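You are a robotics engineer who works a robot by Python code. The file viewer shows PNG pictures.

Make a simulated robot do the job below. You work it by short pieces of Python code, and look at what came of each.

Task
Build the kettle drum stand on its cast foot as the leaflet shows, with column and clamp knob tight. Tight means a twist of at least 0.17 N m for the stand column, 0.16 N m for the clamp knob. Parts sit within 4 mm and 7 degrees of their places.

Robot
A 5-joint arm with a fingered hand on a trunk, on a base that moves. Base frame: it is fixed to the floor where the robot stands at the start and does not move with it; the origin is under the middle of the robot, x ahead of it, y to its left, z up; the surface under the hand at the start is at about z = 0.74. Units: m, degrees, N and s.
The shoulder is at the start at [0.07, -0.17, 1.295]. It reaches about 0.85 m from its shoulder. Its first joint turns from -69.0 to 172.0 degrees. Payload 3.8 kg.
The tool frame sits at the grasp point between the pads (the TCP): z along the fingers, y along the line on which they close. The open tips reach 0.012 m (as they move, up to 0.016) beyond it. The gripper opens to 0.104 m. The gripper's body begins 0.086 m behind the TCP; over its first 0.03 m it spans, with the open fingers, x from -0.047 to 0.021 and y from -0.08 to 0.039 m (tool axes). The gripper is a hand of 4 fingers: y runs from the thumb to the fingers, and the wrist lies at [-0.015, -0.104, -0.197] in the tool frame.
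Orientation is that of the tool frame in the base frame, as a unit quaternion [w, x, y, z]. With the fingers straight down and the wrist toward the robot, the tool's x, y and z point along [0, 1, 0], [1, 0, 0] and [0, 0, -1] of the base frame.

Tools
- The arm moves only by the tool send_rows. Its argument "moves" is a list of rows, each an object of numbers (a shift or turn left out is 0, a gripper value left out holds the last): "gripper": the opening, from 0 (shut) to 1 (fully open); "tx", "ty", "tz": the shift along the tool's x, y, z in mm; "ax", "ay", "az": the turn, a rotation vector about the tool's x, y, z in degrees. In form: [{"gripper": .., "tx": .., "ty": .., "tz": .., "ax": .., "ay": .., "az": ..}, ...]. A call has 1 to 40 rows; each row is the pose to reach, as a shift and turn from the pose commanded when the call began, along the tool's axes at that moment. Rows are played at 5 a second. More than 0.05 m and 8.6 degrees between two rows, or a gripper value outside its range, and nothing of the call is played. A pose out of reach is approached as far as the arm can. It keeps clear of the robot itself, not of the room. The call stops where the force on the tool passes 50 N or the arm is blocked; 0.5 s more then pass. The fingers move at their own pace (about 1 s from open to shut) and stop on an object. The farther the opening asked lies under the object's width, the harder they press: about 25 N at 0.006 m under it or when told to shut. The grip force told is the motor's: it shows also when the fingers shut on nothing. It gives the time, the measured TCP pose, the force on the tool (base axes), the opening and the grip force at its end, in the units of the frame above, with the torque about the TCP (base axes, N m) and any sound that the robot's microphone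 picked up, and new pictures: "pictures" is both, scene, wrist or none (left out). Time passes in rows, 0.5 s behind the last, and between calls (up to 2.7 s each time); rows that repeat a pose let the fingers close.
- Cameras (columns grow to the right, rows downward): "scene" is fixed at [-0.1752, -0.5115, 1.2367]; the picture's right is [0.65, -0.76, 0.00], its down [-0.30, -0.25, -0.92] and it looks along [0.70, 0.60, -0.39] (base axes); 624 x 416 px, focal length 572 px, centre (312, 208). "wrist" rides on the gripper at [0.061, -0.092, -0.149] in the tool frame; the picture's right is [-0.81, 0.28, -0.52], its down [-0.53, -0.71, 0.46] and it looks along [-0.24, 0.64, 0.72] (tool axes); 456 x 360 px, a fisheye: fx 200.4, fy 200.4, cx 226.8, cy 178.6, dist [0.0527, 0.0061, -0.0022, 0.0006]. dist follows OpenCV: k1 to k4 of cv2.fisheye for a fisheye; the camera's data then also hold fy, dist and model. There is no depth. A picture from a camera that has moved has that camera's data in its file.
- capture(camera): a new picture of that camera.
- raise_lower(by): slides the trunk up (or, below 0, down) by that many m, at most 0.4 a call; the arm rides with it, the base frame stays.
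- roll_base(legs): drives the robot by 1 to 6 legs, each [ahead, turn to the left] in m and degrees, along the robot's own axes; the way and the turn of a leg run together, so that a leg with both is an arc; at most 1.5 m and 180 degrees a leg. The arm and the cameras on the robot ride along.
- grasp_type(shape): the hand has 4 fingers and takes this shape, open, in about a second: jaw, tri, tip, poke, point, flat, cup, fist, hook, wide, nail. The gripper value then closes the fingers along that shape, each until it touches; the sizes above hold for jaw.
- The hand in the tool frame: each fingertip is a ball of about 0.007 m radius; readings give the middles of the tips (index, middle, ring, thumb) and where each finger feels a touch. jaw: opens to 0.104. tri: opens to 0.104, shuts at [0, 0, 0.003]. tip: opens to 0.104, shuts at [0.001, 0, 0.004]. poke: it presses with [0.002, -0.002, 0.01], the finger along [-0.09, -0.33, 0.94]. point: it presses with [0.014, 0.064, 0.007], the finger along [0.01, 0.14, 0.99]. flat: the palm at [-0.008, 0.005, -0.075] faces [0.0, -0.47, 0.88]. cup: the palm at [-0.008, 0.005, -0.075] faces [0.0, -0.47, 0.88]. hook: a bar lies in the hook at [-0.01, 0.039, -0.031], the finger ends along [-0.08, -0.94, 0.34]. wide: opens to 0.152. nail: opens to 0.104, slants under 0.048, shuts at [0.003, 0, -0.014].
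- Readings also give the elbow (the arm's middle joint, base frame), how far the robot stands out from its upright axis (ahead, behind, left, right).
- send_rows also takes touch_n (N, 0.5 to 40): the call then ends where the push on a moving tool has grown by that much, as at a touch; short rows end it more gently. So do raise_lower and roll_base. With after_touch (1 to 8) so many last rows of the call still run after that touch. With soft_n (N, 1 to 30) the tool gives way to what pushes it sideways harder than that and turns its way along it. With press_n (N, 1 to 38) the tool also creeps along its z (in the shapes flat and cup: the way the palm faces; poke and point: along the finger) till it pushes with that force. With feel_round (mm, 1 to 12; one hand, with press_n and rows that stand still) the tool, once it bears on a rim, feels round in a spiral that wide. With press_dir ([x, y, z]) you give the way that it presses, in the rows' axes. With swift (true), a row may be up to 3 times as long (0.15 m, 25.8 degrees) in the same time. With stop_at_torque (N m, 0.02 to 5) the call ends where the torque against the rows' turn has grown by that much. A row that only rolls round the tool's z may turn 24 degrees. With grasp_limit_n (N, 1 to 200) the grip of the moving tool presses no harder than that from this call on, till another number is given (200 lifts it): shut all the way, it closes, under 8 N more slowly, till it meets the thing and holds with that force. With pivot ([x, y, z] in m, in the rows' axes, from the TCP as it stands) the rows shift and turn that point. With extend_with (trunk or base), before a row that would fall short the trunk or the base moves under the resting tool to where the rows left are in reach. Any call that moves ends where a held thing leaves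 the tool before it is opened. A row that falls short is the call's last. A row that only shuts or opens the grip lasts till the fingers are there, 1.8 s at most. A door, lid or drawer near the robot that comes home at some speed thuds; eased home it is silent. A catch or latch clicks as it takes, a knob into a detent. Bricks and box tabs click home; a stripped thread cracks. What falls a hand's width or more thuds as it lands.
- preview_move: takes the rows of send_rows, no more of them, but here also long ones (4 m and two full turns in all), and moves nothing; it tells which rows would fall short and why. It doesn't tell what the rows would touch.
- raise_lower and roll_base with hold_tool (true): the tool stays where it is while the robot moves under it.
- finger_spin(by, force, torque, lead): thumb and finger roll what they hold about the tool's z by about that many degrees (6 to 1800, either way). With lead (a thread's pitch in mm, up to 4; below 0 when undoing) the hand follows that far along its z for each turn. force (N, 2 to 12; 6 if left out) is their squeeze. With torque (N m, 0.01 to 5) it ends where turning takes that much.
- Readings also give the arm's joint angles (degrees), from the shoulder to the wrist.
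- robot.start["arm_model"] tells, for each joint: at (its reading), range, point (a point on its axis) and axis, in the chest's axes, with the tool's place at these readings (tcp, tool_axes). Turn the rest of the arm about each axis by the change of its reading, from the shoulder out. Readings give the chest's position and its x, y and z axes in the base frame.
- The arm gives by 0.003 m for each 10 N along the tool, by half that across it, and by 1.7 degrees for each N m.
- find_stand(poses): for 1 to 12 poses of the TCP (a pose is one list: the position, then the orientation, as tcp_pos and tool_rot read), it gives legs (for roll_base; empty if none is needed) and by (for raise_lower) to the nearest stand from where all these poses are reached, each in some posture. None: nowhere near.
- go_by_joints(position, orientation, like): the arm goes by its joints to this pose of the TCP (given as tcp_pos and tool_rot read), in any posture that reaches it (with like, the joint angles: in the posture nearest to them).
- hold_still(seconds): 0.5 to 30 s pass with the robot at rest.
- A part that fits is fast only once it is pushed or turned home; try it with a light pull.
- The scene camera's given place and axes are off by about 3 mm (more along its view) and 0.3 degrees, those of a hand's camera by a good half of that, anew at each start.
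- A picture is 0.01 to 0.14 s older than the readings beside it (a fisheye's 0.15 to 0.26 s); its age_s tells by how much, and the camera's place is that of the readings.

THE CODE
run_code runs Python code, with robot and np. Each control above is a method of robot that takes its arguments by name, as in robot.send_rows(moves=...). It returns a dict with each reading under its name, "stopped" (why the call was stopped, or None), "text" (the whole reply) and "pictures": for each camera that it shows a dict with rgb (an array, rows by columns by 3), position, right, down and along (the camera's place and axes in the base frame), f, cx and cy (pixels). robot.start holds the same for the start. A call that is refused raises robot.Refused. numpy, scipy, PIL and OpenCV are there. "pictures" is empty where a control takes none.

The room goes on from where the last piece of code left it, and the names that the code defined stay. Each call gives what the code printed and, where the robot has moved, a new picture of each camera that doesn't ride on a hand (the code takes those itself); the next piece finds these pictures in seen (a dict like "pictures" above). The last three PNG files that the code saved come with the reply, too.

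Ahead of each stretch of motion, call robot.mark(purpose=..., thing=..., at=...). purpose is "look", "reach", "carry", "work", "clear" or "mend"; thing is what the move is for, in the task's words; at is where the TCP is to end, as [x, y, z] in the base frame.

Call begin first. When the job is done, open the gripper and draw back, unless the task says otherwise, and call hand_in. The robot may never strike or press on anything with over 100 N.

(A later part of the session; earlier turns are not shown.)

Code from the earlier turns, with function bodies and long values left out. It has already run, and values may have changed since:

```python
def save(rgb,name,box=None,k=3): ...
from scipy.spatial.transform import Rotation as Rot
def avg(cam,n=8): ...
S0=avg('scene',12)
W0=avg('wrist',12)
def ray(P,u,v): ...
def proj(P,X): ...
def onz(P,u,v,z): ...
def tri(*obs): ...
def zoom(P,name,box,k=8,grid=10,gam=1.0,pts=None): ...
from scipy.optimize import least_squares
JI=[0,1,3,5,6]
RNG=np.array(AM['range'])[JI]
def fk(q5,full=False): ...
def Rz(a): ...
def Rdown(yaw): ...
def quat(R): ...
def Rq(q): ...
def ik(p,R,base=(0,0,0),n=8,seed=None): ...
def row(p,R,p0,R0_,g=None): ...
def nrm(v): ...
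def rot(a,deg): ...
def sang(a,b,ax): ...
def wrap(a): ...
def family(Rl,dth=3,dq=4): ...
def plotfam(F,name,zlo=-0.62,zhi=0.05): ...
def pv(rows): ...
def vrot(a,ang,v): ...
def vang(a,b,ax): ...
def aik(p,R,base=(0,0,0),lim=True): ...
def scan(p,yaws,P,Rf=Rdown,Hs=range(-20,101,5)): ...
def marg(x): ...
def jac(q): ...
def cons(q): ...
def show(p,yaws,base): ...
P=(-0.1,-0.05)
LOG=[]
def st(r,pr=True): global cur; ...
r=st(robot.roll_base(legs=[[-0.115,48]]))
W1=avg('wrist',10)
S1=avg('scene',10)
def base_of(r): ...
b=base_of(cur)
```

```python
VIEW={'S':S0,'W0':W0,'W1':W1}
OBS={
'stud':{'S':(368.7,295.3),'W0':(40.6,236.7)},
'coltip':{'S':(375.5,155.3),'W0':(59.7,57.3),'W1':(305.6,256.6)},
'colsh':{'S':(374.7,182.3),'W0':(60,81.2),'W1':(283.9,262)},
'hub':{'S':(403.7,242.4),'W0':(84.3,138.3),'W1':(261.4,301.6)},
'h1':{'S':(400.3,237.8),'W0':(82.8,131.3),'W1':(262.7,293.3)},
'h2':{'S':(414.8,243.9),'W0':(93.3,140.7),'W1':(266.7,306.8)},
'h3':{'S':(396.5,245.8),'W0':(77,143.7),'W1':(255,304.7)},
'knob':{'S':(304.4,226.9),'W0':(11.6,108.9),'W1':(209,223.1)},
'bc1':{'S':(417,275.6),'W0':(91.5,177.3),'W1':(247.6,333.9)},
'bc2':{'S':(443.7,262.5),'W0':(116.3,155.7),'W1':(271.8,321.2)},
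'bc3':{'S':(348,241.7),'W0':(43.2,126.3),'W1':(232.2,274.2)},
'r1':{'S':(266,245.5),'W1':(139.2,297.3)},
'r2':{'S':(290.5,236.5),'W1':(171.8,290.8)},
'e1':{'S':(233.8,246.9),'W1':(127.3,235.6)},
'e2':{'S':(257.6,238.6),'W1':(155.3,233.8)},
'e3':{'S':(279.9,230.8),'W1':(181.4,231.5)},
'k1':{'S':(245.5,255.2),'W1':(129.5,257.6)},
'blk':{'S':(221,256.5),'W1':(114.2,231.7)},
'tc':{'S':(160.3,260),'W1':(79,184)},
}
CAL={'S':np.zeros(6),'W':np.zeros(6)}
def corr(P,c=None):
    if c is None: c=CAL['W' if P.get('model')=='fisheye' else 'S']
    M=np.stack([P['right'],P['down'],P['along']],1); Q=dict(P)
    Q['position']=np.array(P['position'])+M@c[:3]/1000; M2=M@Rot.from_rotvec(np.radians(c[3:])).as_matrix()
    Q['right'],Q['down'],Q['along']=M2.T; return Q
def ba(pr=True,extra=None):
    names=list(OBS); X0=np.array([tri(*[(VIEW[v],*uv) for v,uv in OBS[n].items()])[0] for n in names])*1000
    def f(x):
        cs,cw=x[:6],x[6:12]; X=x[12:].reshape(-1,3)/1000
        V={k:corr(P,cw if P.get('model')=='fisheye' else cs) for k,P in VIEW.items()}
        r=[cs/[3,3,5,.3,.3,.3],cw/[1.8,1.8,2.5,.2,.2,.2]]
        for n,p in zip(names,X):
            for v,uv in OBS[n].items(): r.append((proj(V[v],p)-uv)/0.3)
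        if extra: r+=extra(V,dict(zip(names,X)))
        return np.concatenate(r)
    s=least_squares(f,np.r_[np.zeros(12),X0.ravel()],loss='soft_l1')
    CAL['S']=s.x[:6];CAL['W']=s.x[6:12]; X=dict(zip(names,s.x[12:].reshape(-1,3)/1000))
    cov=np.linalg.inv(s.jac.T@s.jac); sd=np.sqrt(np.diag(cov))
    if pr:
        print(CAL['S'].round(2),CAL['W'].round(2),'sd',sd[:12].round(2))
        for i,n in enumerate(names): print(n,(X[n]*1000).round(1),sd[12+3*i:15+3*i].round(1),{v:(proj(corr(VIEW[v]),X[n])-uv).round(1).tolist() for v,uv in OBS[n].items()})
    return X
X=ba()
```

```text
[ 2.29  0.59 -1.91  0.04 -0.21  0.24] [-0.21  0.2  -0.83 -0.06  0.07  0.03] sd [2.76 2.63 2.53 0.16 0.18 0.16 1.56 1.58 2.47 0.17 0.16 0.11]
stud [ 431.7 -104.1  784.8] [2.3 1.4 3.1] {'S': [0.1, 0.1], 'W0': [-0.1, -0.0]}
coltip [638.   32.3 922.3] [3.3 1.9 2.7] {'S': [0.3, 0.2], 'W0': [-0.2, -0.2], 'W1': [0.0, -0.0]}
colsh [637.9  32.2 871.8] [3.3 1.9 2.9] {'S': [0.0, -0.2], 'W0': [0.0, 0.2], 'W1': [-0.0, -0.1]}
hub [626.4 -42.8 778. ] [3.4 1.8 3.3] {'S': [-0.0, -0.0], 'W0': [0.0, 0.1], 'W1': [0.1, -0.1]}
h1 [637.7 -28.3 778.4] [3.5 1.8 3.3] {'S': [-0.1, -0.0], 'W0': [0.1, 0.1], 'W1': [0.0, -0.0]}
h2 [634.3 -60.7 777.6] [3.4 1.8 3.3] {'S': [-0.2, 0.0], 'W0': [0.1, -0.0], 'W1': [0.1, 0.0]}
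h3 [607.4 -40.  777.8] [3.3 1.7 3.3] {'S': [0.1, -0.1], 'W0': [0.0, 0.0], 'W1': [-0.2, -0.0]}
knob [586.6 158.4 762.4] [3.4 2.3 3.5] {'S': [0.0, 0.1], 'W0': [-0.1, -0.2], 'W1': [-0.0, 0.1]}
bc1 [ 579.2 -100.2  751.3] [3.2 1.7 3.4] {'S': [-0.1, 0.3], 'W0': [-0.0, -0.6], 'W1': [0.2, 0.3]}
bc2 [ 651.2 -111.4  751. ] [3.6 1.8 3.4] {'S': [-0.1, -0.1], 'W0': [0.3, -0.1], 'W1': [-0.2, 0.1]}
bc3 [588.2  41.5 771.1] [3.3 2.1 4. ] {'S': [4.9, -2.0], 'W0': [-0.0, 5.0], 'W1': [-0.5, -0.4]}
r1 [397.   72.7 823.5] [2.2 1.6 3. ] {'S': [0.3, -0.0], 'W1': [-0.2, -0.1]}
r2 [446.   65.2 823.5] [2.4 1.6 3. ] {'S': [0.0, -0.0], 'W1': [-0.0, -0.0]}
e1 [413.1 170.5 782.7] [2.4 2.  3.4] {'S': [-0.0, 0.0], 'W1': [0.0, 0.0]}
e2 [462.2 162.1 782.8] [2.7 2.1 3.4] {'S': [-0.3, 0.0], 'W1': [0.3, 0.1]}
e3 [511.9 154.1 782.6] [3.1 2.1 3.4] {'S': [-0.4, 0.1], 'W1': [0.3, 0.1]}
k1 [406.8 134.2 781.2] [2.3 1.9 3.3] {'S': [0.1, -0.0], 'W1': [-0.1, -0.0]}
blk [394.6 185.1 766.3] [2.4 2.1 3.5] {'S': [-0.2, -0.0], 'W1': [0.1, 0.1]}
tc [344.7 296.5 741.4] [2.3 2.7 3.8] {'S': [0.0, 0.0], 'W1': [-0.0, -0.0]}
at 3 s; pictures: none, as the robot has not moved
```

```python
del OBS['bc3']['W1']; X=ba(False)
def qnow(): return np.array(cur['joint angles'])[JI]
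def pose(r=None):
    r=r or cur; return np.array(r['tcp_pos']),Rq(r['tool_rot'])
def chest(r=None):
    r=r or cur; return np.array(r['chest position']),np.array(r['chest axes']).T
def fkw(q,r=None):
    c,Rc=chest(r);p,R=fk(q); return c+Rc@p,Rc@R
def solve(p,R,near=None,base=None,rel=True):
    """joints and trunk change that put the TCP at p,R (relative to the present reading if rel)"""
    c,Rc=chest()
    if base is not None: c=np.array([base[0],base[1],c[2]]);Rc=Rz(base[2]);rel=False
    dp=np.zeros(3);dR=np.eye(3)
    if rel:
        pm,Rm=fkw(qnow()); pc,Rc_=pose(); dp=pc-pm
    if near is None: near=qnow()
    b=(c[0],c[1],np.degrees(np.arctan2(Rc[1,0],Rc[0,0])))
    sols=[x for x in aik(p,R,b) if x[5]>.9]
    x0=min(sols,key=lambda x:np.abs(x[:5]-near).sum()) if sols else np.r_[near,c[2]]
    def f(x):
        pp,RR=fk(x[:5]); return np.r_[(c+Rc@(pp+[0,0,x[5]/100])+dp-p)*1000,np.degrees(Rot.from_matrix(Rc@RR@R.T).as_rotvec())*3]
    s=least_squares(f,np.r_[x0[:5],(x0[5]-c[2])*100])
    assert s.cost<.05,('no solution',s.cost)
    return s.x[:5],s.x[5]/100
def path(qs,g=None,step=0.035,astep=7.,nmin=2,q_from=None):
    qs=[qnow() if q_from is None else q_from]+[np.array(q,float) for q in (qs if isinstance(qs,list) else [qs])]
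    from scipy.interpolate import CubicSpline
    d=np.r_[0,np.cumsum([np.linalg.norm(b-a)+1e-6 for a,b in zip(qs,qs[1:])])]
    sp=CubicSpline(d/d[-1],np.array(qs),bc_type='natural')
    u=np.linspace(0,1,200);Q=sp(u);Ps=[fk(q) for q in Q]
    ds=[max(np.linalg.norm(b[0]-a[0])/step,np.degrees(Rot.from_matrix(a[1].T@b[1]).magnitude())/astep,np.abs(qb-qa).max()/9)+1e-9 for a,b,qa,qb in zip(Ps,Ps[1:],Q,Q[1:])]
    L=np.r_[0,np.cumsum(ds)]; n=max(nmin,int(np.ceil(L[-1]))+2)
    v=np.minimum(1,np.minimum(np.arange(1,n+1),np.arange(n,0,-1))/3.); s=np.cumsum(v)/v.sum()*L[-1]
    Qs=sp(np.interp(s,L,u)); p0,R0_=fk(qs[0]); g0=cur['grip_width']/0.104
    rows=[row(*fk(q),p0,R0_,None if g is None else np.clip(g0+(g-g0)*min(1,(i+1)/max(1,n-1)),0,1)) for i,q in enumerate(Qs)]
    return rows,Qs
def trace(Qs,every=1):
    for q in list(Qs[::every])+[Qs[-1]]:
        p,R=fkw(q); print('   ',q.round(0),p.round(3),'tilt %.1f'%np.degrees(np.arccos(-R[2,2])),'yaw %.0f'%np.degrees(np.arctan2(R[1,1],R[0,1])))
COL=np.array([0.638,0.0322,0.858])
q,dz=solve(COL,Rdown(50)); print(q,dz)
rows,Qs=path(q,g=0.55); trace(Qs); print(pv(rows))
```

```text
[-51.18641054 128.49730459  78.32909742  14.67827469 125.36145668] -0.17118524027427712
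    [-53. 145. 112. -22. 145.] [0.484 0.127 0.984] tilt 0.0 yaw 46
    [-53. 143. 108. -17. 143.] [0.505 0.122 0.988] tilt 0.1 yaw 47
    [-52. 140. 102. -11. 139.] [0.537 0.111 0.995] tilt 0.2 yaw 47
    [-52. 137.  96.  -4. 135.] [0.566 0.096 1.002] tilt 0.2 yaw 48
    [-52. 134.  90.   2. 132.] [0.593 0.078 1.011] tilt 0.2 yaw 49
    [-51. 131.  84.   9. 129.] [0.618 0.057 1.02 ] tilt 0.1 yaw 49
    [-51. 129.  80.  13. 126.] [0.633 0.041 1.026] tilt 0.0 yaw 50
code14:40: RuntimeWarning: invalid value encountered in arccos
  p,R=fkw(q); print('   ',q.round(0),p.round(3),'tilt %.1f'%np.degrees(np.arccos(-R[2,2])),'yaw %.0f'%np.degrees(np.arctan2(R[1,1],R[0,1])))
    [-51. 128.  78.  15. 125.] [0.64  0.033 1.029] tilt nan yaw 50
    [-51. 128.  78.  15. 125.] [0.64  0.033 1.029] tilt nan yaw 50
every row is in reach
at 3 s; pictures: scene
```

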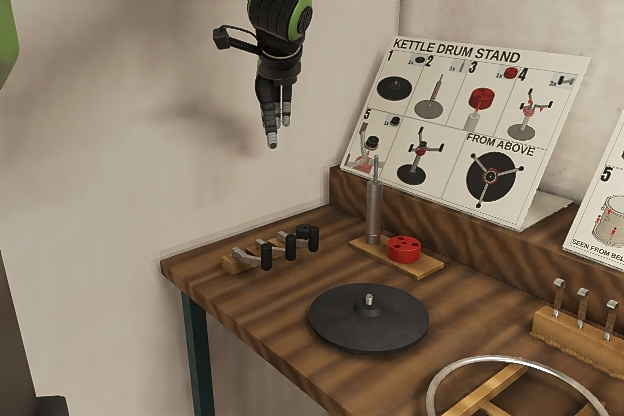

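```python
def trace(Qs,every=1):
    for q in list(Qs[::every])+[Qs[-1]]:
        p,R=fkw(q); print('   ',q.round(0),p.round(3),'tilt %.1f'%np.degrees(np.arccos(min(1,-R[2,2]))),'yaw %.0f'%np.degrees(np.arctan2(R[1,1],R[0,1])))
robot.mark(purpose='reach',thing='stand column',at=COL.tolist())
st(robot.grasp_type(shape='tip')); print(cur['fingertips'])
st(robot.send_rows(moves=rows)); print(cur['fingertips'])
st(robot.raise_lower(by=round(0.905-cur['tcp_pos'][2],4)))
W2=avg('wrist',10); S2=avg('scene',10)
zoom(W2,'a.png',(130,140,330,340),6,gam=.8,pts=proj(corr(W2),[X['coltip'],X['colsh'],X['hub'],X['h1'],X['h2'],X['h3']]))
zoom(S2,'b.png',(320,100,440,260),7,gam=.8)
```

```text
t 3.5 stop None | tcp [0.4708, 0.128, 0.9836] yaw 46.0 zaxis [ 0.  0. -1.] | F [-0.5, 0.4, -0.9] T [-0.01, -0.02, 0.01] | w 0.1031 0.0 | q [-53.0, 146.2, 0.0, 114.1, 0.0, -24.1, 146.2] chest [-0.1014, -0.0429, 1.2947]
[[0.0018, 0.0585, 0.0031], [-0.0088, -0.0038, -0.042], [-0.0247, -0.0068, -0.0498], [0.0002, -0.0595, 0.0015]]
t 5.8 stop None | tcp [0.6394, 0.0323, 1.0286] yaw 50.1 zaxis [ 0.003  0.001 -1.   ] | F [0.5, -1.2, 0.4] T [0.02, 0.01, 0.0] | w 0.051 0.1 | q [-51.0, 128.3, 0.0, 78.5, 0.0, 14.6, 125.1] chest [-0.1013, -0.0429, 1.2947]
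    {"joints allow a turn about the tool's z of": [0.0, 0.0]}
[[0.001, 0.031, 0.0041], [-0.0089, -0.0035, -0.0473], [-0.025, -0.0072, -0.0558], [-0.0001, -0.0324, 0.0027]]
t 7.8 stop None | tcp [0.6379, 0.0321, 0.905] yaw 49.9 zaxis [ 0.003  0.001 -1.   ] | F [0.0, -0.2, 0.0] T [0.03, -0.02, -0.01] | w 0.0562 0.1 | q [-51.1, 128.3, 0.0, 78.5, 0.0, 14.4, 125.1] chest [-0.102, -0.0434, 1.1714]
at 8 s; pictures: scene, a.png, b.png
```

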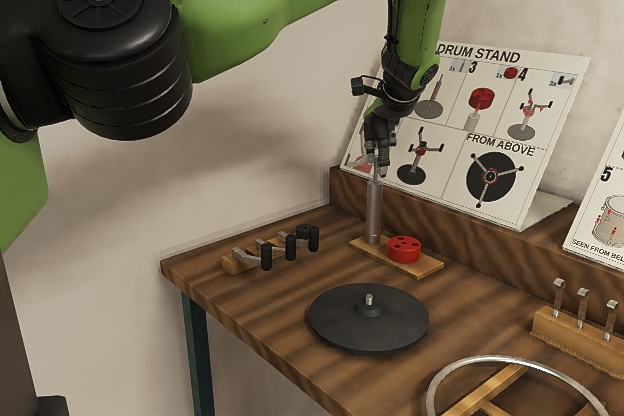

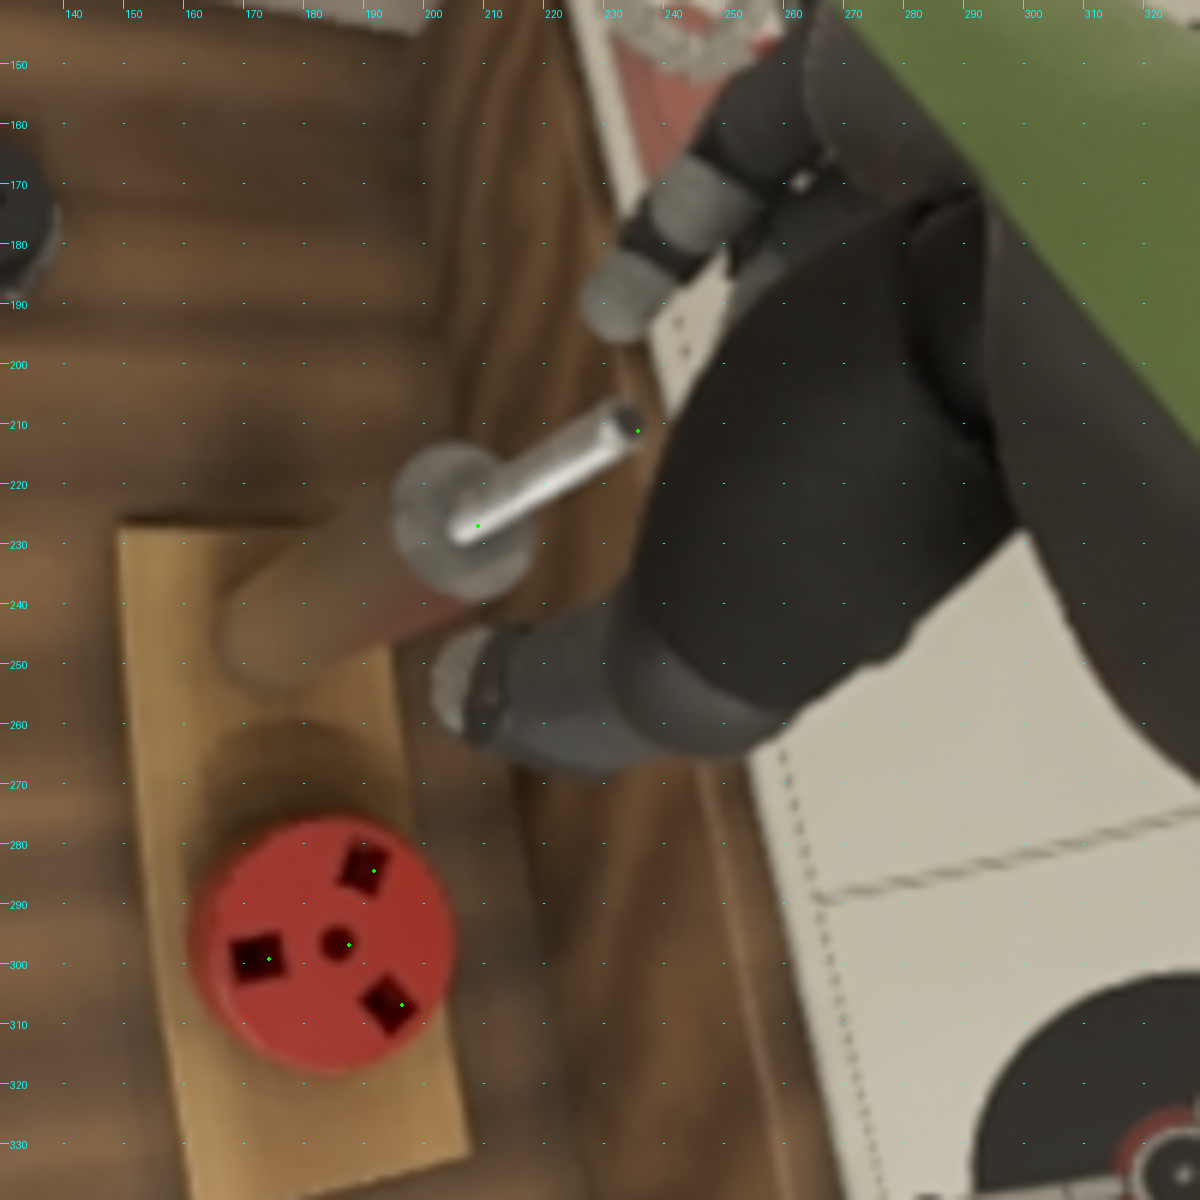

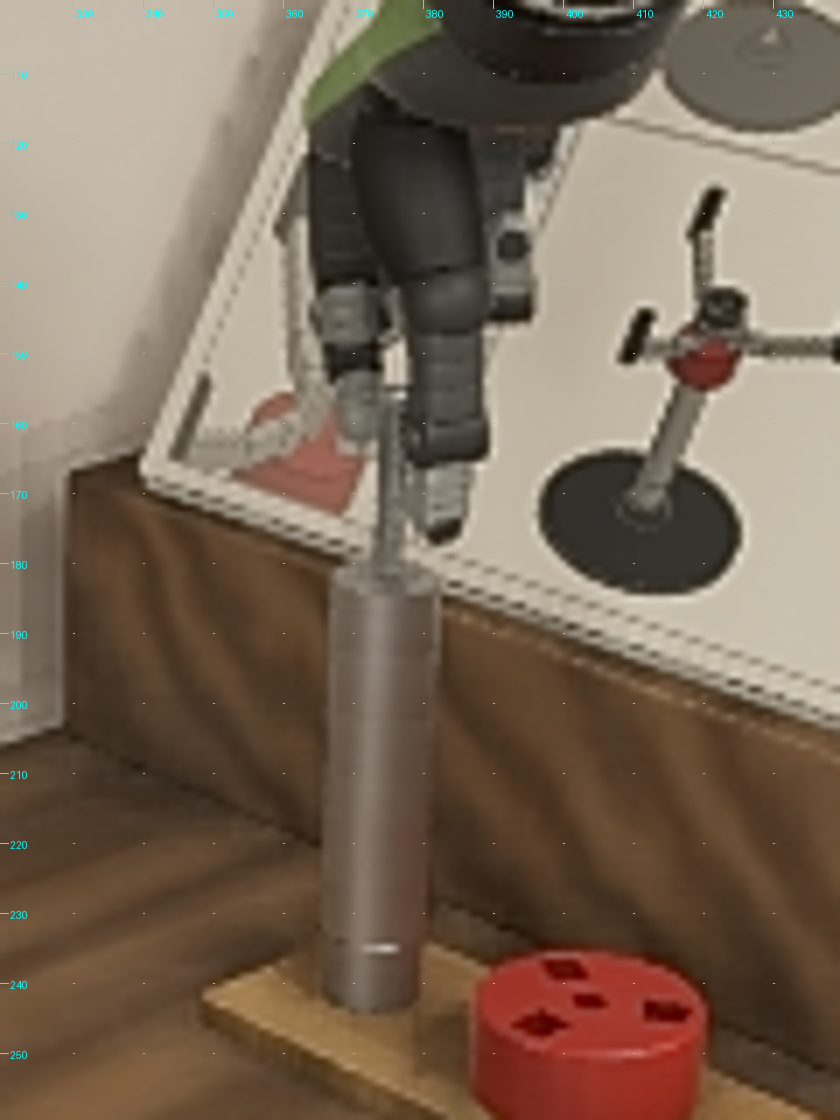

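```python
VIEW['W2']=W2
for n,uv in dict(coltip=(233.6,210.0),colsh=(206.7,226.2),hub=(185.6,296.6),h1=(190.1,283.9),h2=(194.2,306.8),h3=(172.3,299.0),bc2=(208,331.6),bc3=(149,227.2)).items(): OBS[n]['W2']=uv
X=ba()
print(cur['fingertips'])
p,R=pose()
tips=[p+R@np.array(t) for t in cur['fingertips']]
print(proj(corr(W2),tips).round(1),proj(corr(S2),tips).round(1))
print('col in tool',R.T@(X['coltip']-p),R.T@(X['colsh']-p))
zoom(W2,'a.png',(0,0,456,360),3,grid=20,gam=.8,pts=proj(corr(W2),tips+list(X.values())))
zoom(S2,'b.png',(350,120,410,190),14,gam=.8,pts=proj(corr(S2),tips))
```

```text
[ 1.62 -0.67  2.23  0.1  -0.28  0.26] [-0.74  2.16 -5.58 -0.18 -0.05  0.06] sd [2.6  2.75 1.71 0.18 0.14 0.15 1.65 1.69 2.7  0.11 0.14 0.09]
stud [ 426.3 -104.7  790.8] [1.  1.  3.1] {'S': [0.0, 0.0], 'W0': [-0.0, -0.0]}
coltip [630.6  29.8 926.6] [1.7 1.3 3.4] {'S': [0.5, 0.1], 'W0': [-0.2, -0.1], 'W1': [0.1, -0.0], 'W2': [-0.1, -0.0]}
colsh [630.   29.8 876.7] [1.6 1.2 3.4] {'S': [0.1, -0.2], 'W0': [-0.1, 0.4], 'W1': [-0.1, -0.0], 'W2': [0.1, -0.0]}
hub [618.3 -44.3 784.3] [1.5 1.  3.5] {'S': [-0.0, -0.1], 'W0': [-0.1, 0.2], 'W1': [0.0, -0.0], 'W2': [0.1, -0.0]}
h1 [629.8 -29.8 784.5] [1.5 1.  3.5] {'S': [-0.1, -0.0], 'W0': [0.0, 0.0], 'W1': [-0.0, -0.2], 'W2': [0.0, 0.1]}
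h2 [625.9 -61.9 784. ] [1.6 0.9 3.5] {'S': [-0.2, 0.0], 'W0': [-0.1, 0.1], 'W1': [-0.0, 0.1], 'W2': [0.3, 0.0]}
h3 [599.7 -41.6 784.2] [1.4 0.9 3.5] {'S': [0.1, -0.2], 'W0': [0.0, 0.1], 'W1': [-0.2, 0.0], 'W2': [0.0, -0.0]}
knob [579.1 154.4 769.1] [1.5 1.2 3.5] {'S': [0.1, 0.1], 'W0': [-0.1, -0.1], 'W1': [-0.0, -0.0]}
bc1 [ 571.7 -101.   758. ] [1.7 1.  3.5] {'S': [-0.1, 0.3], 'W0': [-0.0, -0.5], 'W1': [0.1, 0.3]}
bc2 [ 642.8 -112.1  757.7] [1.6 0.9 3.6] {'S': [0.0, -0.1], 'W0': [0.3, -0.0], 'W1': [-0.2, 0.1], 'W2': [-0.1, -0.0]}
bc3 [600.1  65.2 757.5] [1.4 1.1 3.6] {'S': [-0.3, 0.1], 'W0': [0.3, -0.5], 'W2': [-0.1, 0.2]}
r1 [392.2  69.8 829. ] [1.3 0.9 3.2] {'S': [0.3, -0.0], 'W1': [-0.2, -0.1]}
r2 [440.6  62.3 829. ] [1.3 0.9 3.2] {'S': [0.1, -0.0], 'W1': [-0.1, -0.0]}
e1 [408.  166.5 788.8] [1.3 1.  3.4] {'S': [0.0, -0.0], 'W1': [-0.0, -0.0]}
e2 [456.5 158.1 789. ] [1.4 1.1 3.4] {'S': [-0.2, 0.0], 'W1': [0.2, 0.1]}
e3 [505.5 150.1 788.9] [1.6 1.2 3.5] {'S': [-0.3, 0.1], 'W1': [0.3, 0.1]}
k1 [401.8 130.5 787.3] [1.2 1.  3.3] {'S': [0.1, -0.0], 'W1': [-0.1, -0.0]}
blk [389.7 180.9 772.6] [1.3 1.  3.4] {'S': [-0.1, -0.0], 'W1': [0.1, 0.1]}
tc [340.3 291.  748.1] [1.2 1.3 3.6] {'S': [0.1, 0.0], 'W1': [-0.1, -0.0]}
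[[-0.0005, 0.036, 0.0038], [-0.0089, -0.0035, -0.0473], [-0.0247, -0.0067, -0.0549], [0.0003, -0.0354, 0.0027]]
[[234.3 188.1]
 [265.6 203.9]
 [286.2 213.4]
 [213.  248.1]] [[371.9 161.5]
 [383.3 140.5]
 [392.8 136.3]
 [382.  173.8]]
col in tool [ 0.00407835 -0.00634931 -0.02163712] [ 0.00461355 -0.00696206  0.02823787]
at 8 s; pictures: a.png, b.png
```

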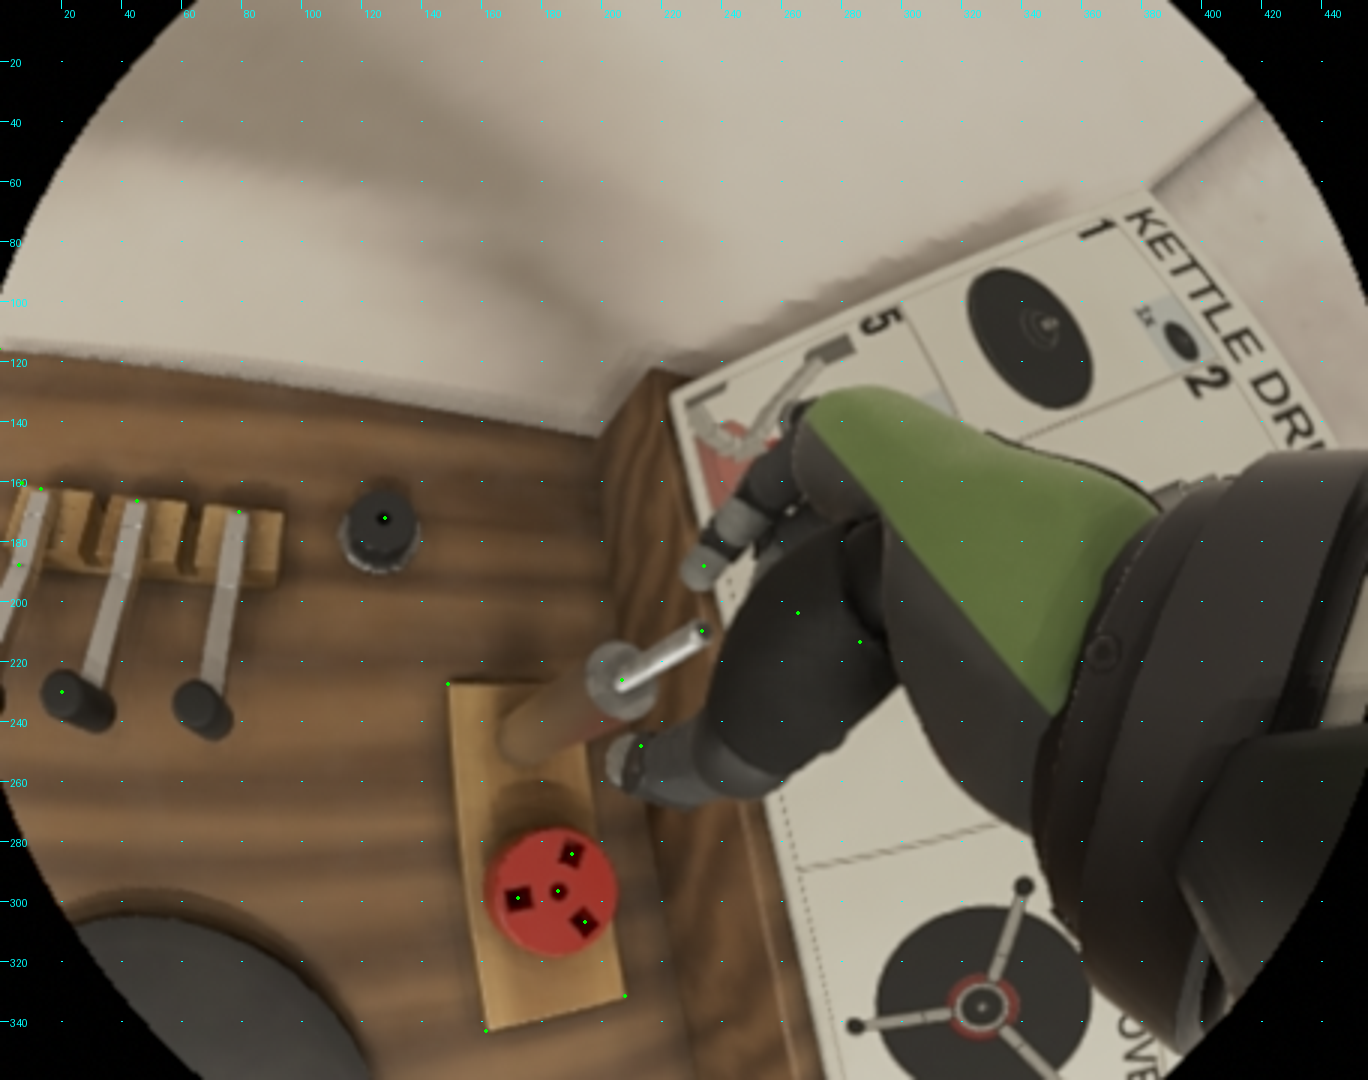

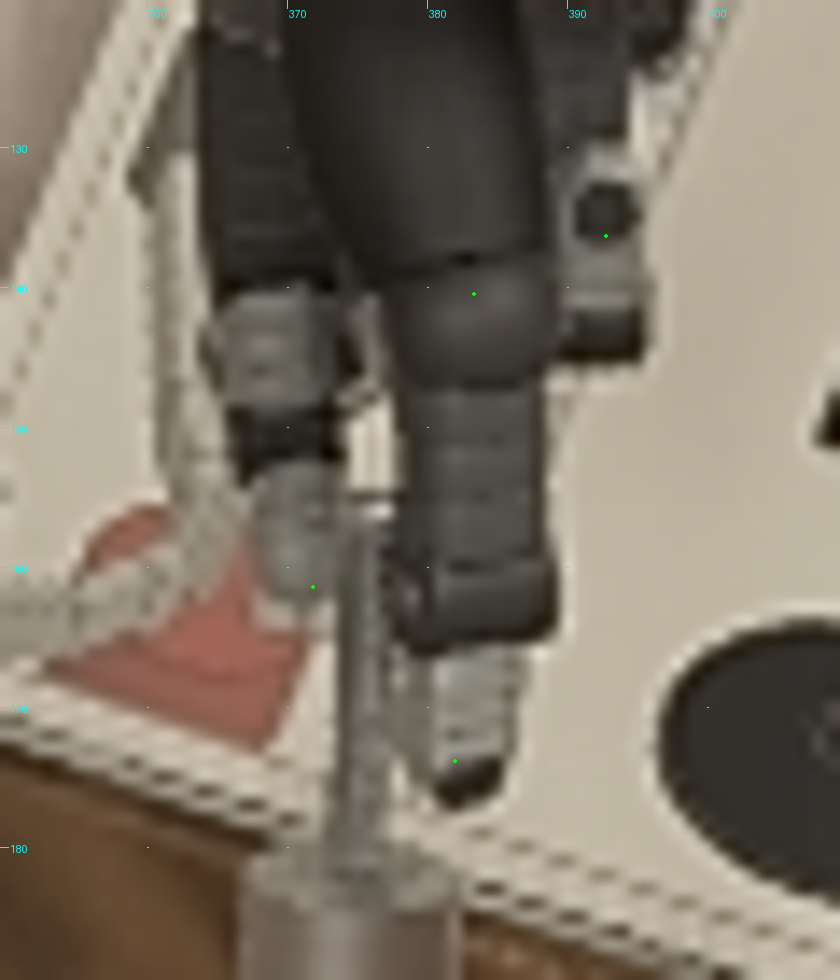

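```python
def blob(P,uv,rad=5,dark=True,ch=None):
    im=np.asarray(P['rgb'],float); im=im.mean(2) if ch is None else im[...,ch]
    u,v=uv
    for _ in range(5):
        yy,xx=np.mgrid[int(v-rad-2):int(v+rad+3),int(u-rad-2):int(u+rad+3)]
        d=np.hypot(xx-u,yy-v); a=im[yy,xx]*(1 if not dark else -1)
        bg=np.median(a[(d>rad-1)&(d<rad+.7)]); pk=a[d<rad].max()
        w=np.clip((a-bg)/(pk-bg)-.25,0,.6)*(d<rad)
        u,v=(w*xx).sum()/w.sum(),(w*yy).sum()/w.sum()
    return (round(float(u),2),round(float(v),2))
for n in['hub','h1','h2','h3']:
    for v,rad in dict(S=(3.3,4.6),W0=(3.2,4.2),W1=(3,4.2),W2=(5,7)).items():
        b_=blob(VIEW[v],OBS[n][v],rad[n!='hub'],ch=0); print(n,v,OBS[n][v],b_); OBS[n][v]=b_
OBS['knob']['W2']=(127.8,172)
for v,rad in dict(S=3.3,W0=3,W1=3.5,W2=3.7).items():
    b_=blob(VIEW[v],OBS['knob'][v],rad); print('knob',v,OBS['knob'][v],b_);OBS['knob'][v]=b_
zoom(W2,'a.png',(0,150,145,260),9,gam=.8)
zoom(W2,'b.png',(270,280,370,360),9,gam=.8)
zoom(S1,'c.png',(460,140,530,215),12,gam=.8)
```

```text
hub S (403.7, 242.4) (403.67, 242.51)
hub W0 (84.3, 138.3) (84.45, 138.58)
hub W1 (261.4, 301.6) (261.55, 301.66)
hub W2 (185.6, 296.6) (185.78, 296.78)
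h1 S (400.3, 237.8) (393.81, 232.49)
h1 W0 (82.8, 131.3) (82.71, 131.36)
h1 W1 (262.7, 293.3) (262.84, 293.41)
h1 W2 (190.1, 283.9) (190.05, 284.08)
h2 S (414.8, 243.9) (414.57, 244.07)
h2 W0 (93.3, 140.7) (93.42, 140.98)
h2 W1 (266.7, 306.8) (267.46, 307.38)
h2 W2 (194.2, 306.8) (194.21, 307.12)
h3 S (396.5, 245.8) (396.41, 245.9)
h3 W0 (77, 143.7) (77.3, 143.85)
h3 W1 (255, 304.7) (255.0, 304.92)
h3 W2 (172.3, 299.0) (172.34, 299.18)
knob S (304.4, 226.9) (304.49, 227.21)
knob W0 (11.6, 108.9) (11.72, 109.14)
knob W1 (209, 223.1) (209.06, 223.29)
knob W2 (127.8, 172) (127.36, 172.45)
at 8 s; pictures: a.png, b.png, c.png
```

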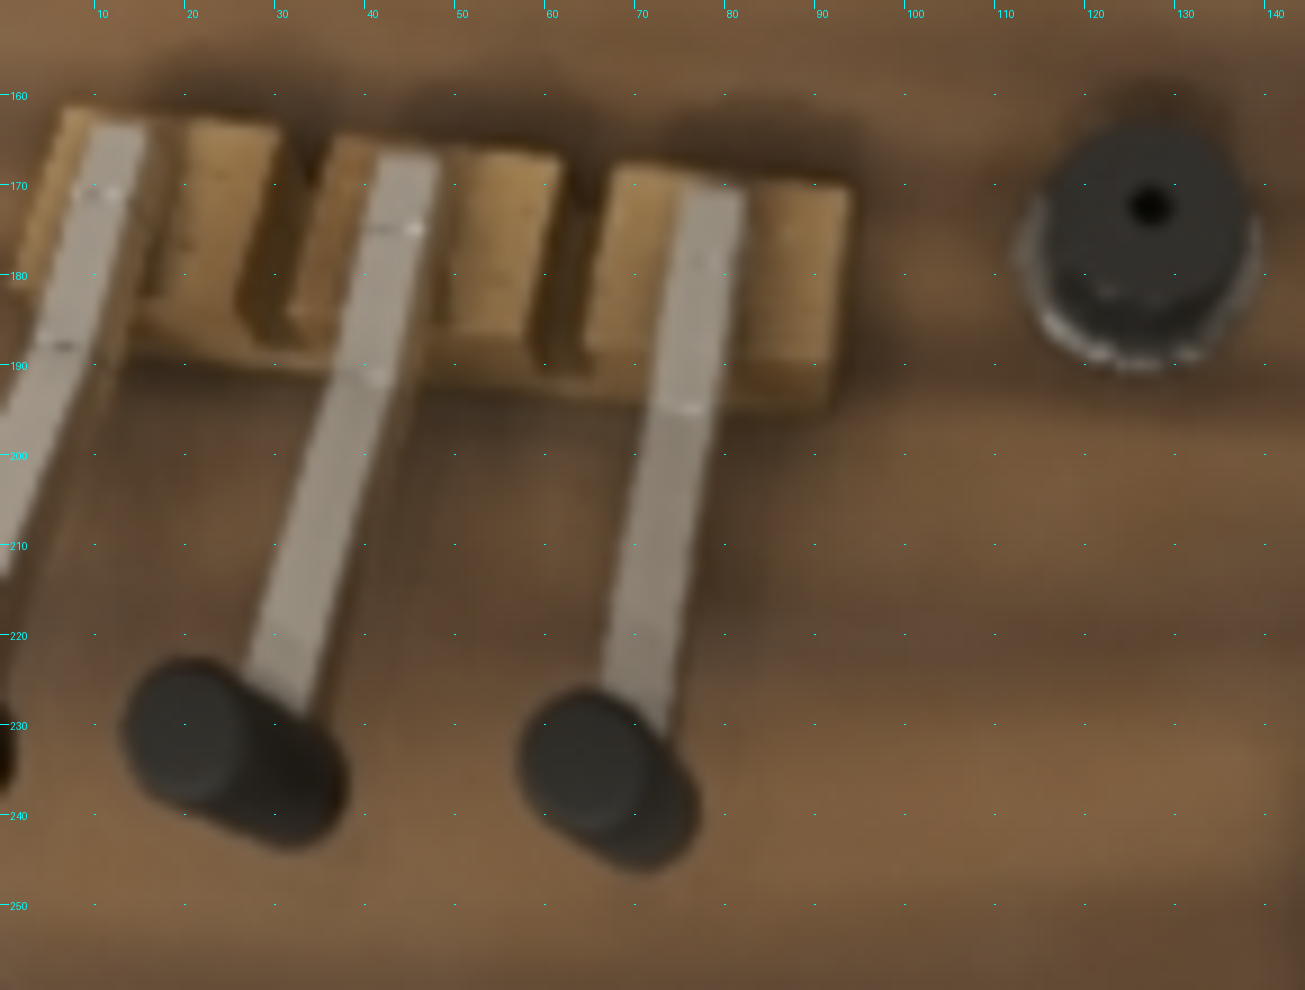

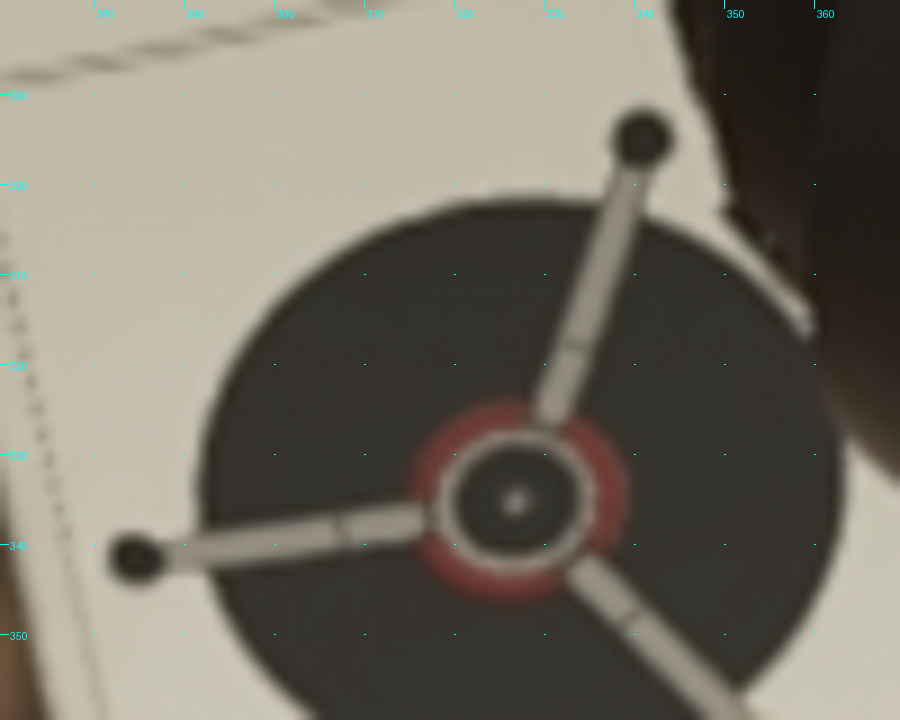

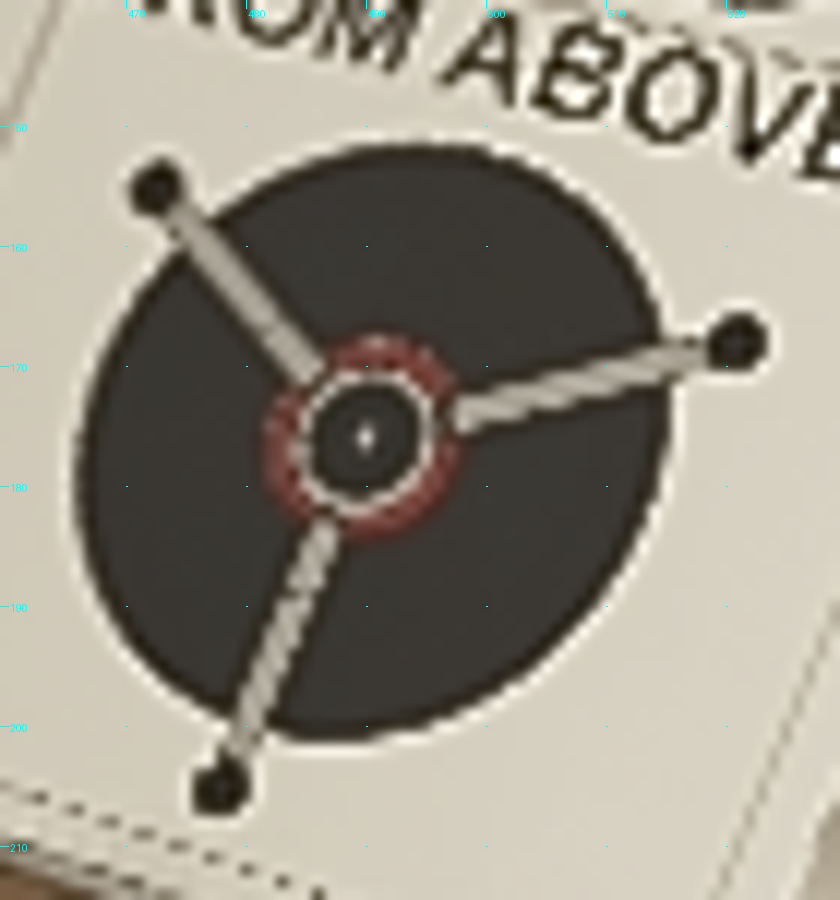

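```python
OBS['h1']['S']=(400.25,237.9); OBS['h2']['W1']=(266.8,307.0)
OBS['e1']['W2']=(12.9,163);OBS['e2']['W2']=(45.2,166.5);OBS['e3']['W2']=(79.1,170.2);OBS['k1']['W2']=(6,187.9)
OBS['r2']['W2']=(20.4,230.6);OBS['r3']={'S':(313.7,228),'W2':(64.5,233.9)};OBS['blk']['W2']=(6.6,161.4)
OBS['blk3']={'W1':(187.4,227.2),'W2':(94.2,170.3)}
OBS['Lc']={'S':blob(S1,(490,175.8),3,False),'W0':blob(W0,(166,94),3,False),'W1':blob(W1,(346.5,313.3),2.5,False),'W2':blob(W2,(326.7,335.2),4,False)}
OBS['La']={'S':(472.5,155.1),'W0':(156.3,68.1),'W2':(340.9,294.9)}
OBS['Lb']={'S':(477.7,205.1),'W0':(150.1,117.2),'W1':blob(W1,(323,319.7),3.5),'W2':(284.7,341.6)}
OBS['Ld']={'S':(521,168),'W0':(194.1,97.4)}
print(OBS['Lc'],OBS['Lb'])
HAND=[]  # (view, world point from readings, pixel, sigma)
tl=[np.array([0.0005,0.0355,0.004]),np.array([0,-0.0355,0.0027])]
HAND+=[('S',p+R@tl[0],(371.2,159.6),.8),('S',p+R@tl[1],(382.7,173.3),.8),('W2',p+R@tl[0],(233.3,189.5),1.5)]
DV={}
def ba(pr=True,loose=('W0',),show=None):
    names=list(OBS); X0=np.array([tri(*[(VIEW[v],*uv) for v,uv in OBS[n].items()])[0] for n in names])*1000
    wv=[k for k in VIEW if k!='S']; m=12+6*len(wv)
    idx={v:([i for i,n in enumerate(names) if v in OBS[n]],np.array([OBS[n][v] for n in names if v in OBS[n]])) for v in VIEW}
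    def f(x):
        cs,cw=x[:6],x[6:12]; X=x[m:].reshape(-1,3)/1000; dv=x[12:m].reshape(-1,6)
        V={k:corr(VIEW[k],cw+dv[i]) for i,k in enumerate(wv)}; V['S']=corr(VIEW['S'],cs)
        r=[cs/[3,3,5,.3,.3,.3],cw/[1.8,1.8,2.5,.2,.2,.2]]+[dv[i]/(np.array([.4,.4,.4,.1,.1,.1])*(2 if k in loose else 1)) for i,k in enumerate(wv)]
        for v,(ii,uv) in idx.items():
            if ii: r.append(((proj(V[v],X[ii])-uv)/0.25).ravel())
        for v,Pw,uv,sg in HAND: r.append((proj(V[v],Pw)-uv)/sg)
        return np.concatenate(r)
    s=least_squares(f,np.r_[np.zeros(m),X0.ravel()],loss='soft_l1',f_scale=1.5)
    CAL['S']=s.x[:6];CAL['W']=s.x[6:12]; X=dict(zip(names,s.x[m:].reshape(-1,3)/1000))
    for i,k in enumerate(wv): DV[k]=s.x[12+6*i:18+6*i]
    cov=np.linalg.inv(s.jac.T@s.jac); sd=np.sqrt(np.diag(cov))
    if pr:
        print(CAL['S'].round(2),CAL['W'].round(2),'sd',sd[:12].round(2)); print({k:v.round(2).tolist() for k,v in DV.items()})
        for i,n in enumerate(names):
            if show is None or n in show: print(n,(X[n]*1000).round(1),sd[m+3*i:m+3+3*i].round(1),{v:(proj(cv(v),X[n])-uv).round(1).tolist() for v,uv in OBS[n].items()})
        print([(v,(proj(cv(v),Pw)-uv).round(1).tolist()) for v,Pw,uv,sg in HAND])
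    return X
def cv(v): return corr(VIEW[v],CAL['S'] if v=='S' else CAL['W']+DV[v])
X=ba()
print('col in tool',R.T@(X['coltip']-p),R.T@(X['colsh']-p))
```

```text
{'S': (490.0, 175.96), 'W0': (166.1, 94.11), 'W1': (346.9, 313.23), 'W2': (326.87, 335.3)} {'S': (477.7, 205.1), 'W0': (150.1, 117.2), 'W1': (322.86, 319.85), 'W2': (284.7, 341.6)}
[ 2.79  0.66  2.44  0.06 -0.35  0.13] [-0.92  1.27 -2.04 -0.22 -0.07  0.03] sd [2.39 2.39 2.21 0.14 0.14 0.14 0.92 1.   1.54 0.14 0.14 0.13]
{'W0': [-0.45, 0.21, -0.35, 0.13, -0.07, -0.04], 'W1': [-0.07, -0.05, -0.07, -0.02, -0.03, 0.02], 'W2': [0.14, 0.06, 0.11, -0.06, 0.03, 0.0]}
stud [ 428.4 -104.   787.7] [1.3 1.1 1.6] {'S': [0.0, 0.0], 'W0': [-0.0, -0.0]}
coltip [633.1  31.6 923.9] [1.5 1.1 1.4] {'S': [0.5, 0.2], 'W0': [-0.2, -0.1], 'W1': [0.2, -0.1], 'W2': [-0.1, 0.0]}
colsh [632.4  31.5 873.8] [1.5 1.1 1.4] {'S': [0.1, -0.2], 'W0': [-0.1, 0.4], 'W1': [-0.0, -0.1], 'W2': [0.1, 0.0]}
hub [620.8 -43.2 781.1] [1.6 1.1 1.6] {'S': [0.1, -0.0], 'W0': [-0.1, 0.1], 'W1': [0.0, -0.0], 'W2': [-0.0, -0.0]}
h1 [632.  -28.6 781.5] [1.6 1.1 1.6] {'S': [-0.1, -0.1], 'W0': [0.1, 0.1], 'W1': [-0.0, -0.2], 'W2': [-0.0, 0.1]}
h2 [628.  -60.9 780.9] [1.6 1.1 1.6] {'S': [-0.0, 0.0], 'W0': [-0.2, 0.0], 'W1': [-0.1, 0.1], 'W2': [0.2, -0.0]}
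h3 [602.  -40.5 780.9] [1.5 1.1 1.6] {'S': [0.2, -0.1], 'W0': [-0.2, 0.1], 'W1': [-0.1, -0.1], 'W2': [0.0, 0.0]}
knob [581.  155.9 765.4] [1.5 1.4 1.7] {'S': [0.1, -0.0], 'W0': [-0.1, -0.0], 'W1': [-0.2, -0.0], 'W2': [0.1, 0.0]}
bc1 [ 574.1 -100.   754.8] [1.6 1.1 1.8] {'S': [-0.2, 0.4], 'W0': [0.0, -0.4], 'W1': [0.2, 0.3]}
bc2 [ 645.2 -111.   754.7] [1.7 1.1 1.7] {'S': [-0.1, -0.1], 'W0': [0.3, 0.0], 'W1': [-0.1, 0.1], 'W2': [-0.0, -0.0]}
bc3 [602.5  66.9 754.2] [1.6 1.3 1.7] {'S': [-0.3, 0.1], 'W0': [0.4, -0.4], 'W2': [-0.1, 0.2]}
r1 [394.   71.4 825.6] [1.3 1.2 1.5] {'S': [0.3, -0.1], 'W1': [-0.2, -0.1]}
r2 [442.7  63.8 825.5] [1.2 1.1 1.5] {'S': [0.2, 0.1], 'W1': [-0.0, 0.0], 'W2': [-0.0, -0.1]}
e1 [409.7 168.2 785.2] [1.3 1.3 1.7] {'S': [0.0, -0.0], 'W1': [-0.1, 0.1], 'W2': [0.1, -0.0]}
e2 [458.5 160.1 785.3] [1.3 1.3 1.6] {'S': [-0.2, 0.0], 'W1': [0.2, 0.0], 'W2': [-0.0, 0.1]}
e3 [507.5 152.  785.3] [1.4 1.3 1.6] {'S': [-0.3, 0.0], 'W1': [0.2, 0.0], 'W2': [0.0, 0.0]}
k1 [403.7 132.4 783.6] [1.3 1.2 1.6] {'S': [0.1, -0.0], 'W1': [-0.1, -0.1], 'W2': [-0.0, 0.1]}
blk [391.3 182.4 768.7] [1.3 1.4 1.7] {'S': [-0.0, 0.1], 'W1': [0.1, 0.4], 'W2': [0.0, -0.4]}
tc [341.9 293.6 743.8] [1.4 1.7 2. ] {'S': [0.0, 0.0], 'W1': [-0.0, -0.0]}
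r3 [491.2  55.8 826. ] [1.3 1.1 1.5] {'S': [-0.1, -0.0], 'W2': [0.0, 0.0]}
blk3 [529.  159.7 769.5] [1.4 1.4 1.9] {'W1': [0.1, -0.1], 'W2': [-0.1, 0.1]}
Lc [ 723.6 -142.5  900.8] [1.8 1.1 1.4] {'S': [-0.0, -0.0], 'W0': [0.0, 0.0], 'W1': [0.0, 0.1], 'W2': [-0.0, -0.1]}
La [743.3 -98.1 924.1] [1.9 1.1 1.4] {'S': [0.0, -0.0], 'W0': [-0.1, 0.0], 'W2': [0.0, -0.0]}
Lb [ 696.9 -138.5  854.6] [1.7 1.1 1.5] {'S': [0.1, -0.2], 'W0': [-0.0, 0.0], 'W1': [-0.2, -0.0], 'W2': [-0.0, 0.0]}
Ld [ 731.4 -190.2  923.6] [2.5 1.2 1.7] {'S': [-0.1, 0.0], 'W0': [0.1, -0.0]}
[('S', [0.3, 1.2]), ('S', [-0.4, -0.4]), ('W2', [0.2, -0.8])]
col in tool [ 0.00336821 -0.00342732 -0.01886671] [ 0.00385838 -0.00410929  0.03114562]
at 8 s; pictures: none, as the robot has not moved
```

```python
def goto_xy(p,R,g=None,**kw):
    q,dz=solve(np.array(p,float),R); rows,Qs=path(q,g=g,**kw); st(robot.send_rows(moves=rows)); return dz
def toz(z,**kw): return st(robot.raise_lower(by=round(float(z-cur['tcp_pos'][2]),4),**kw))
cax=(X['coltip']+X['colsh'])/2
tgt=cax-Rdown(50)@np.array([0.0033,0,0]); tgt[2]=0.864; print(tgt)
robot.mark(purpose='reach',thing='stand column',at=tgt.tolist())
goto_xy(tgt,Rdown(50),nmin=1)
toz(0.864,touch_n=3)
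print(cur['fingertips'])
W3=avg('wrist',10); S3=avg('scene',10)
zoom(W3,'a.png',(130,140,330,340),6,gam=.8,pts=proj(corr(W3),[X['coltip'],X['colsh'],X['hub'],X['h1'],X['h2'],X['h3']]))
zoom(S3,'b.png',(340,130,420,260),9,gam=.8)
```

```text
[0.63525226 0.02943405 0.864     ]
t 8.8 stop None | tcp [0.6362, 0.0289, 0.9007] yaw 49.9 zaxis [ 0.003  0.003 -1.   ] | F [0.1, 0.1, -0.3] T [-0.01, 0.02, 0.0] | w 0.0562 0.0 | q [-51.1, 127.7, 0.0, 79.3, 0.0, 13.7, 124.5] chest [-0.1017, -0.0436, 1.1714]
    {"joints allow a turn about the tool's z of": [0.0, 0.0]}
t 11.8 stop None | tcp [0.6359, 0.0291, 0.8642] yaw 50.1 zaxis [-0.007 -0.002 -1.   ] | F [0.2, 0.5, -0.4] T [-0.01, 0.0, 0.01] | w 0.0562 0.0 | q [-51.3, 128.0, 0.0, 78.9, 0.0, 14.4, 124.9] chest [-0.1014, -0.0428, 1.1338]
[[-0.0005, 0.036, 0.0038], [-0.0089, -0.0035, -0.0473], [-0.0247, -0.0067, -0.0549], [0.0003, -0.0354, 0.0027]]
at 12 s; pictures: scene, a.png, b.png
```

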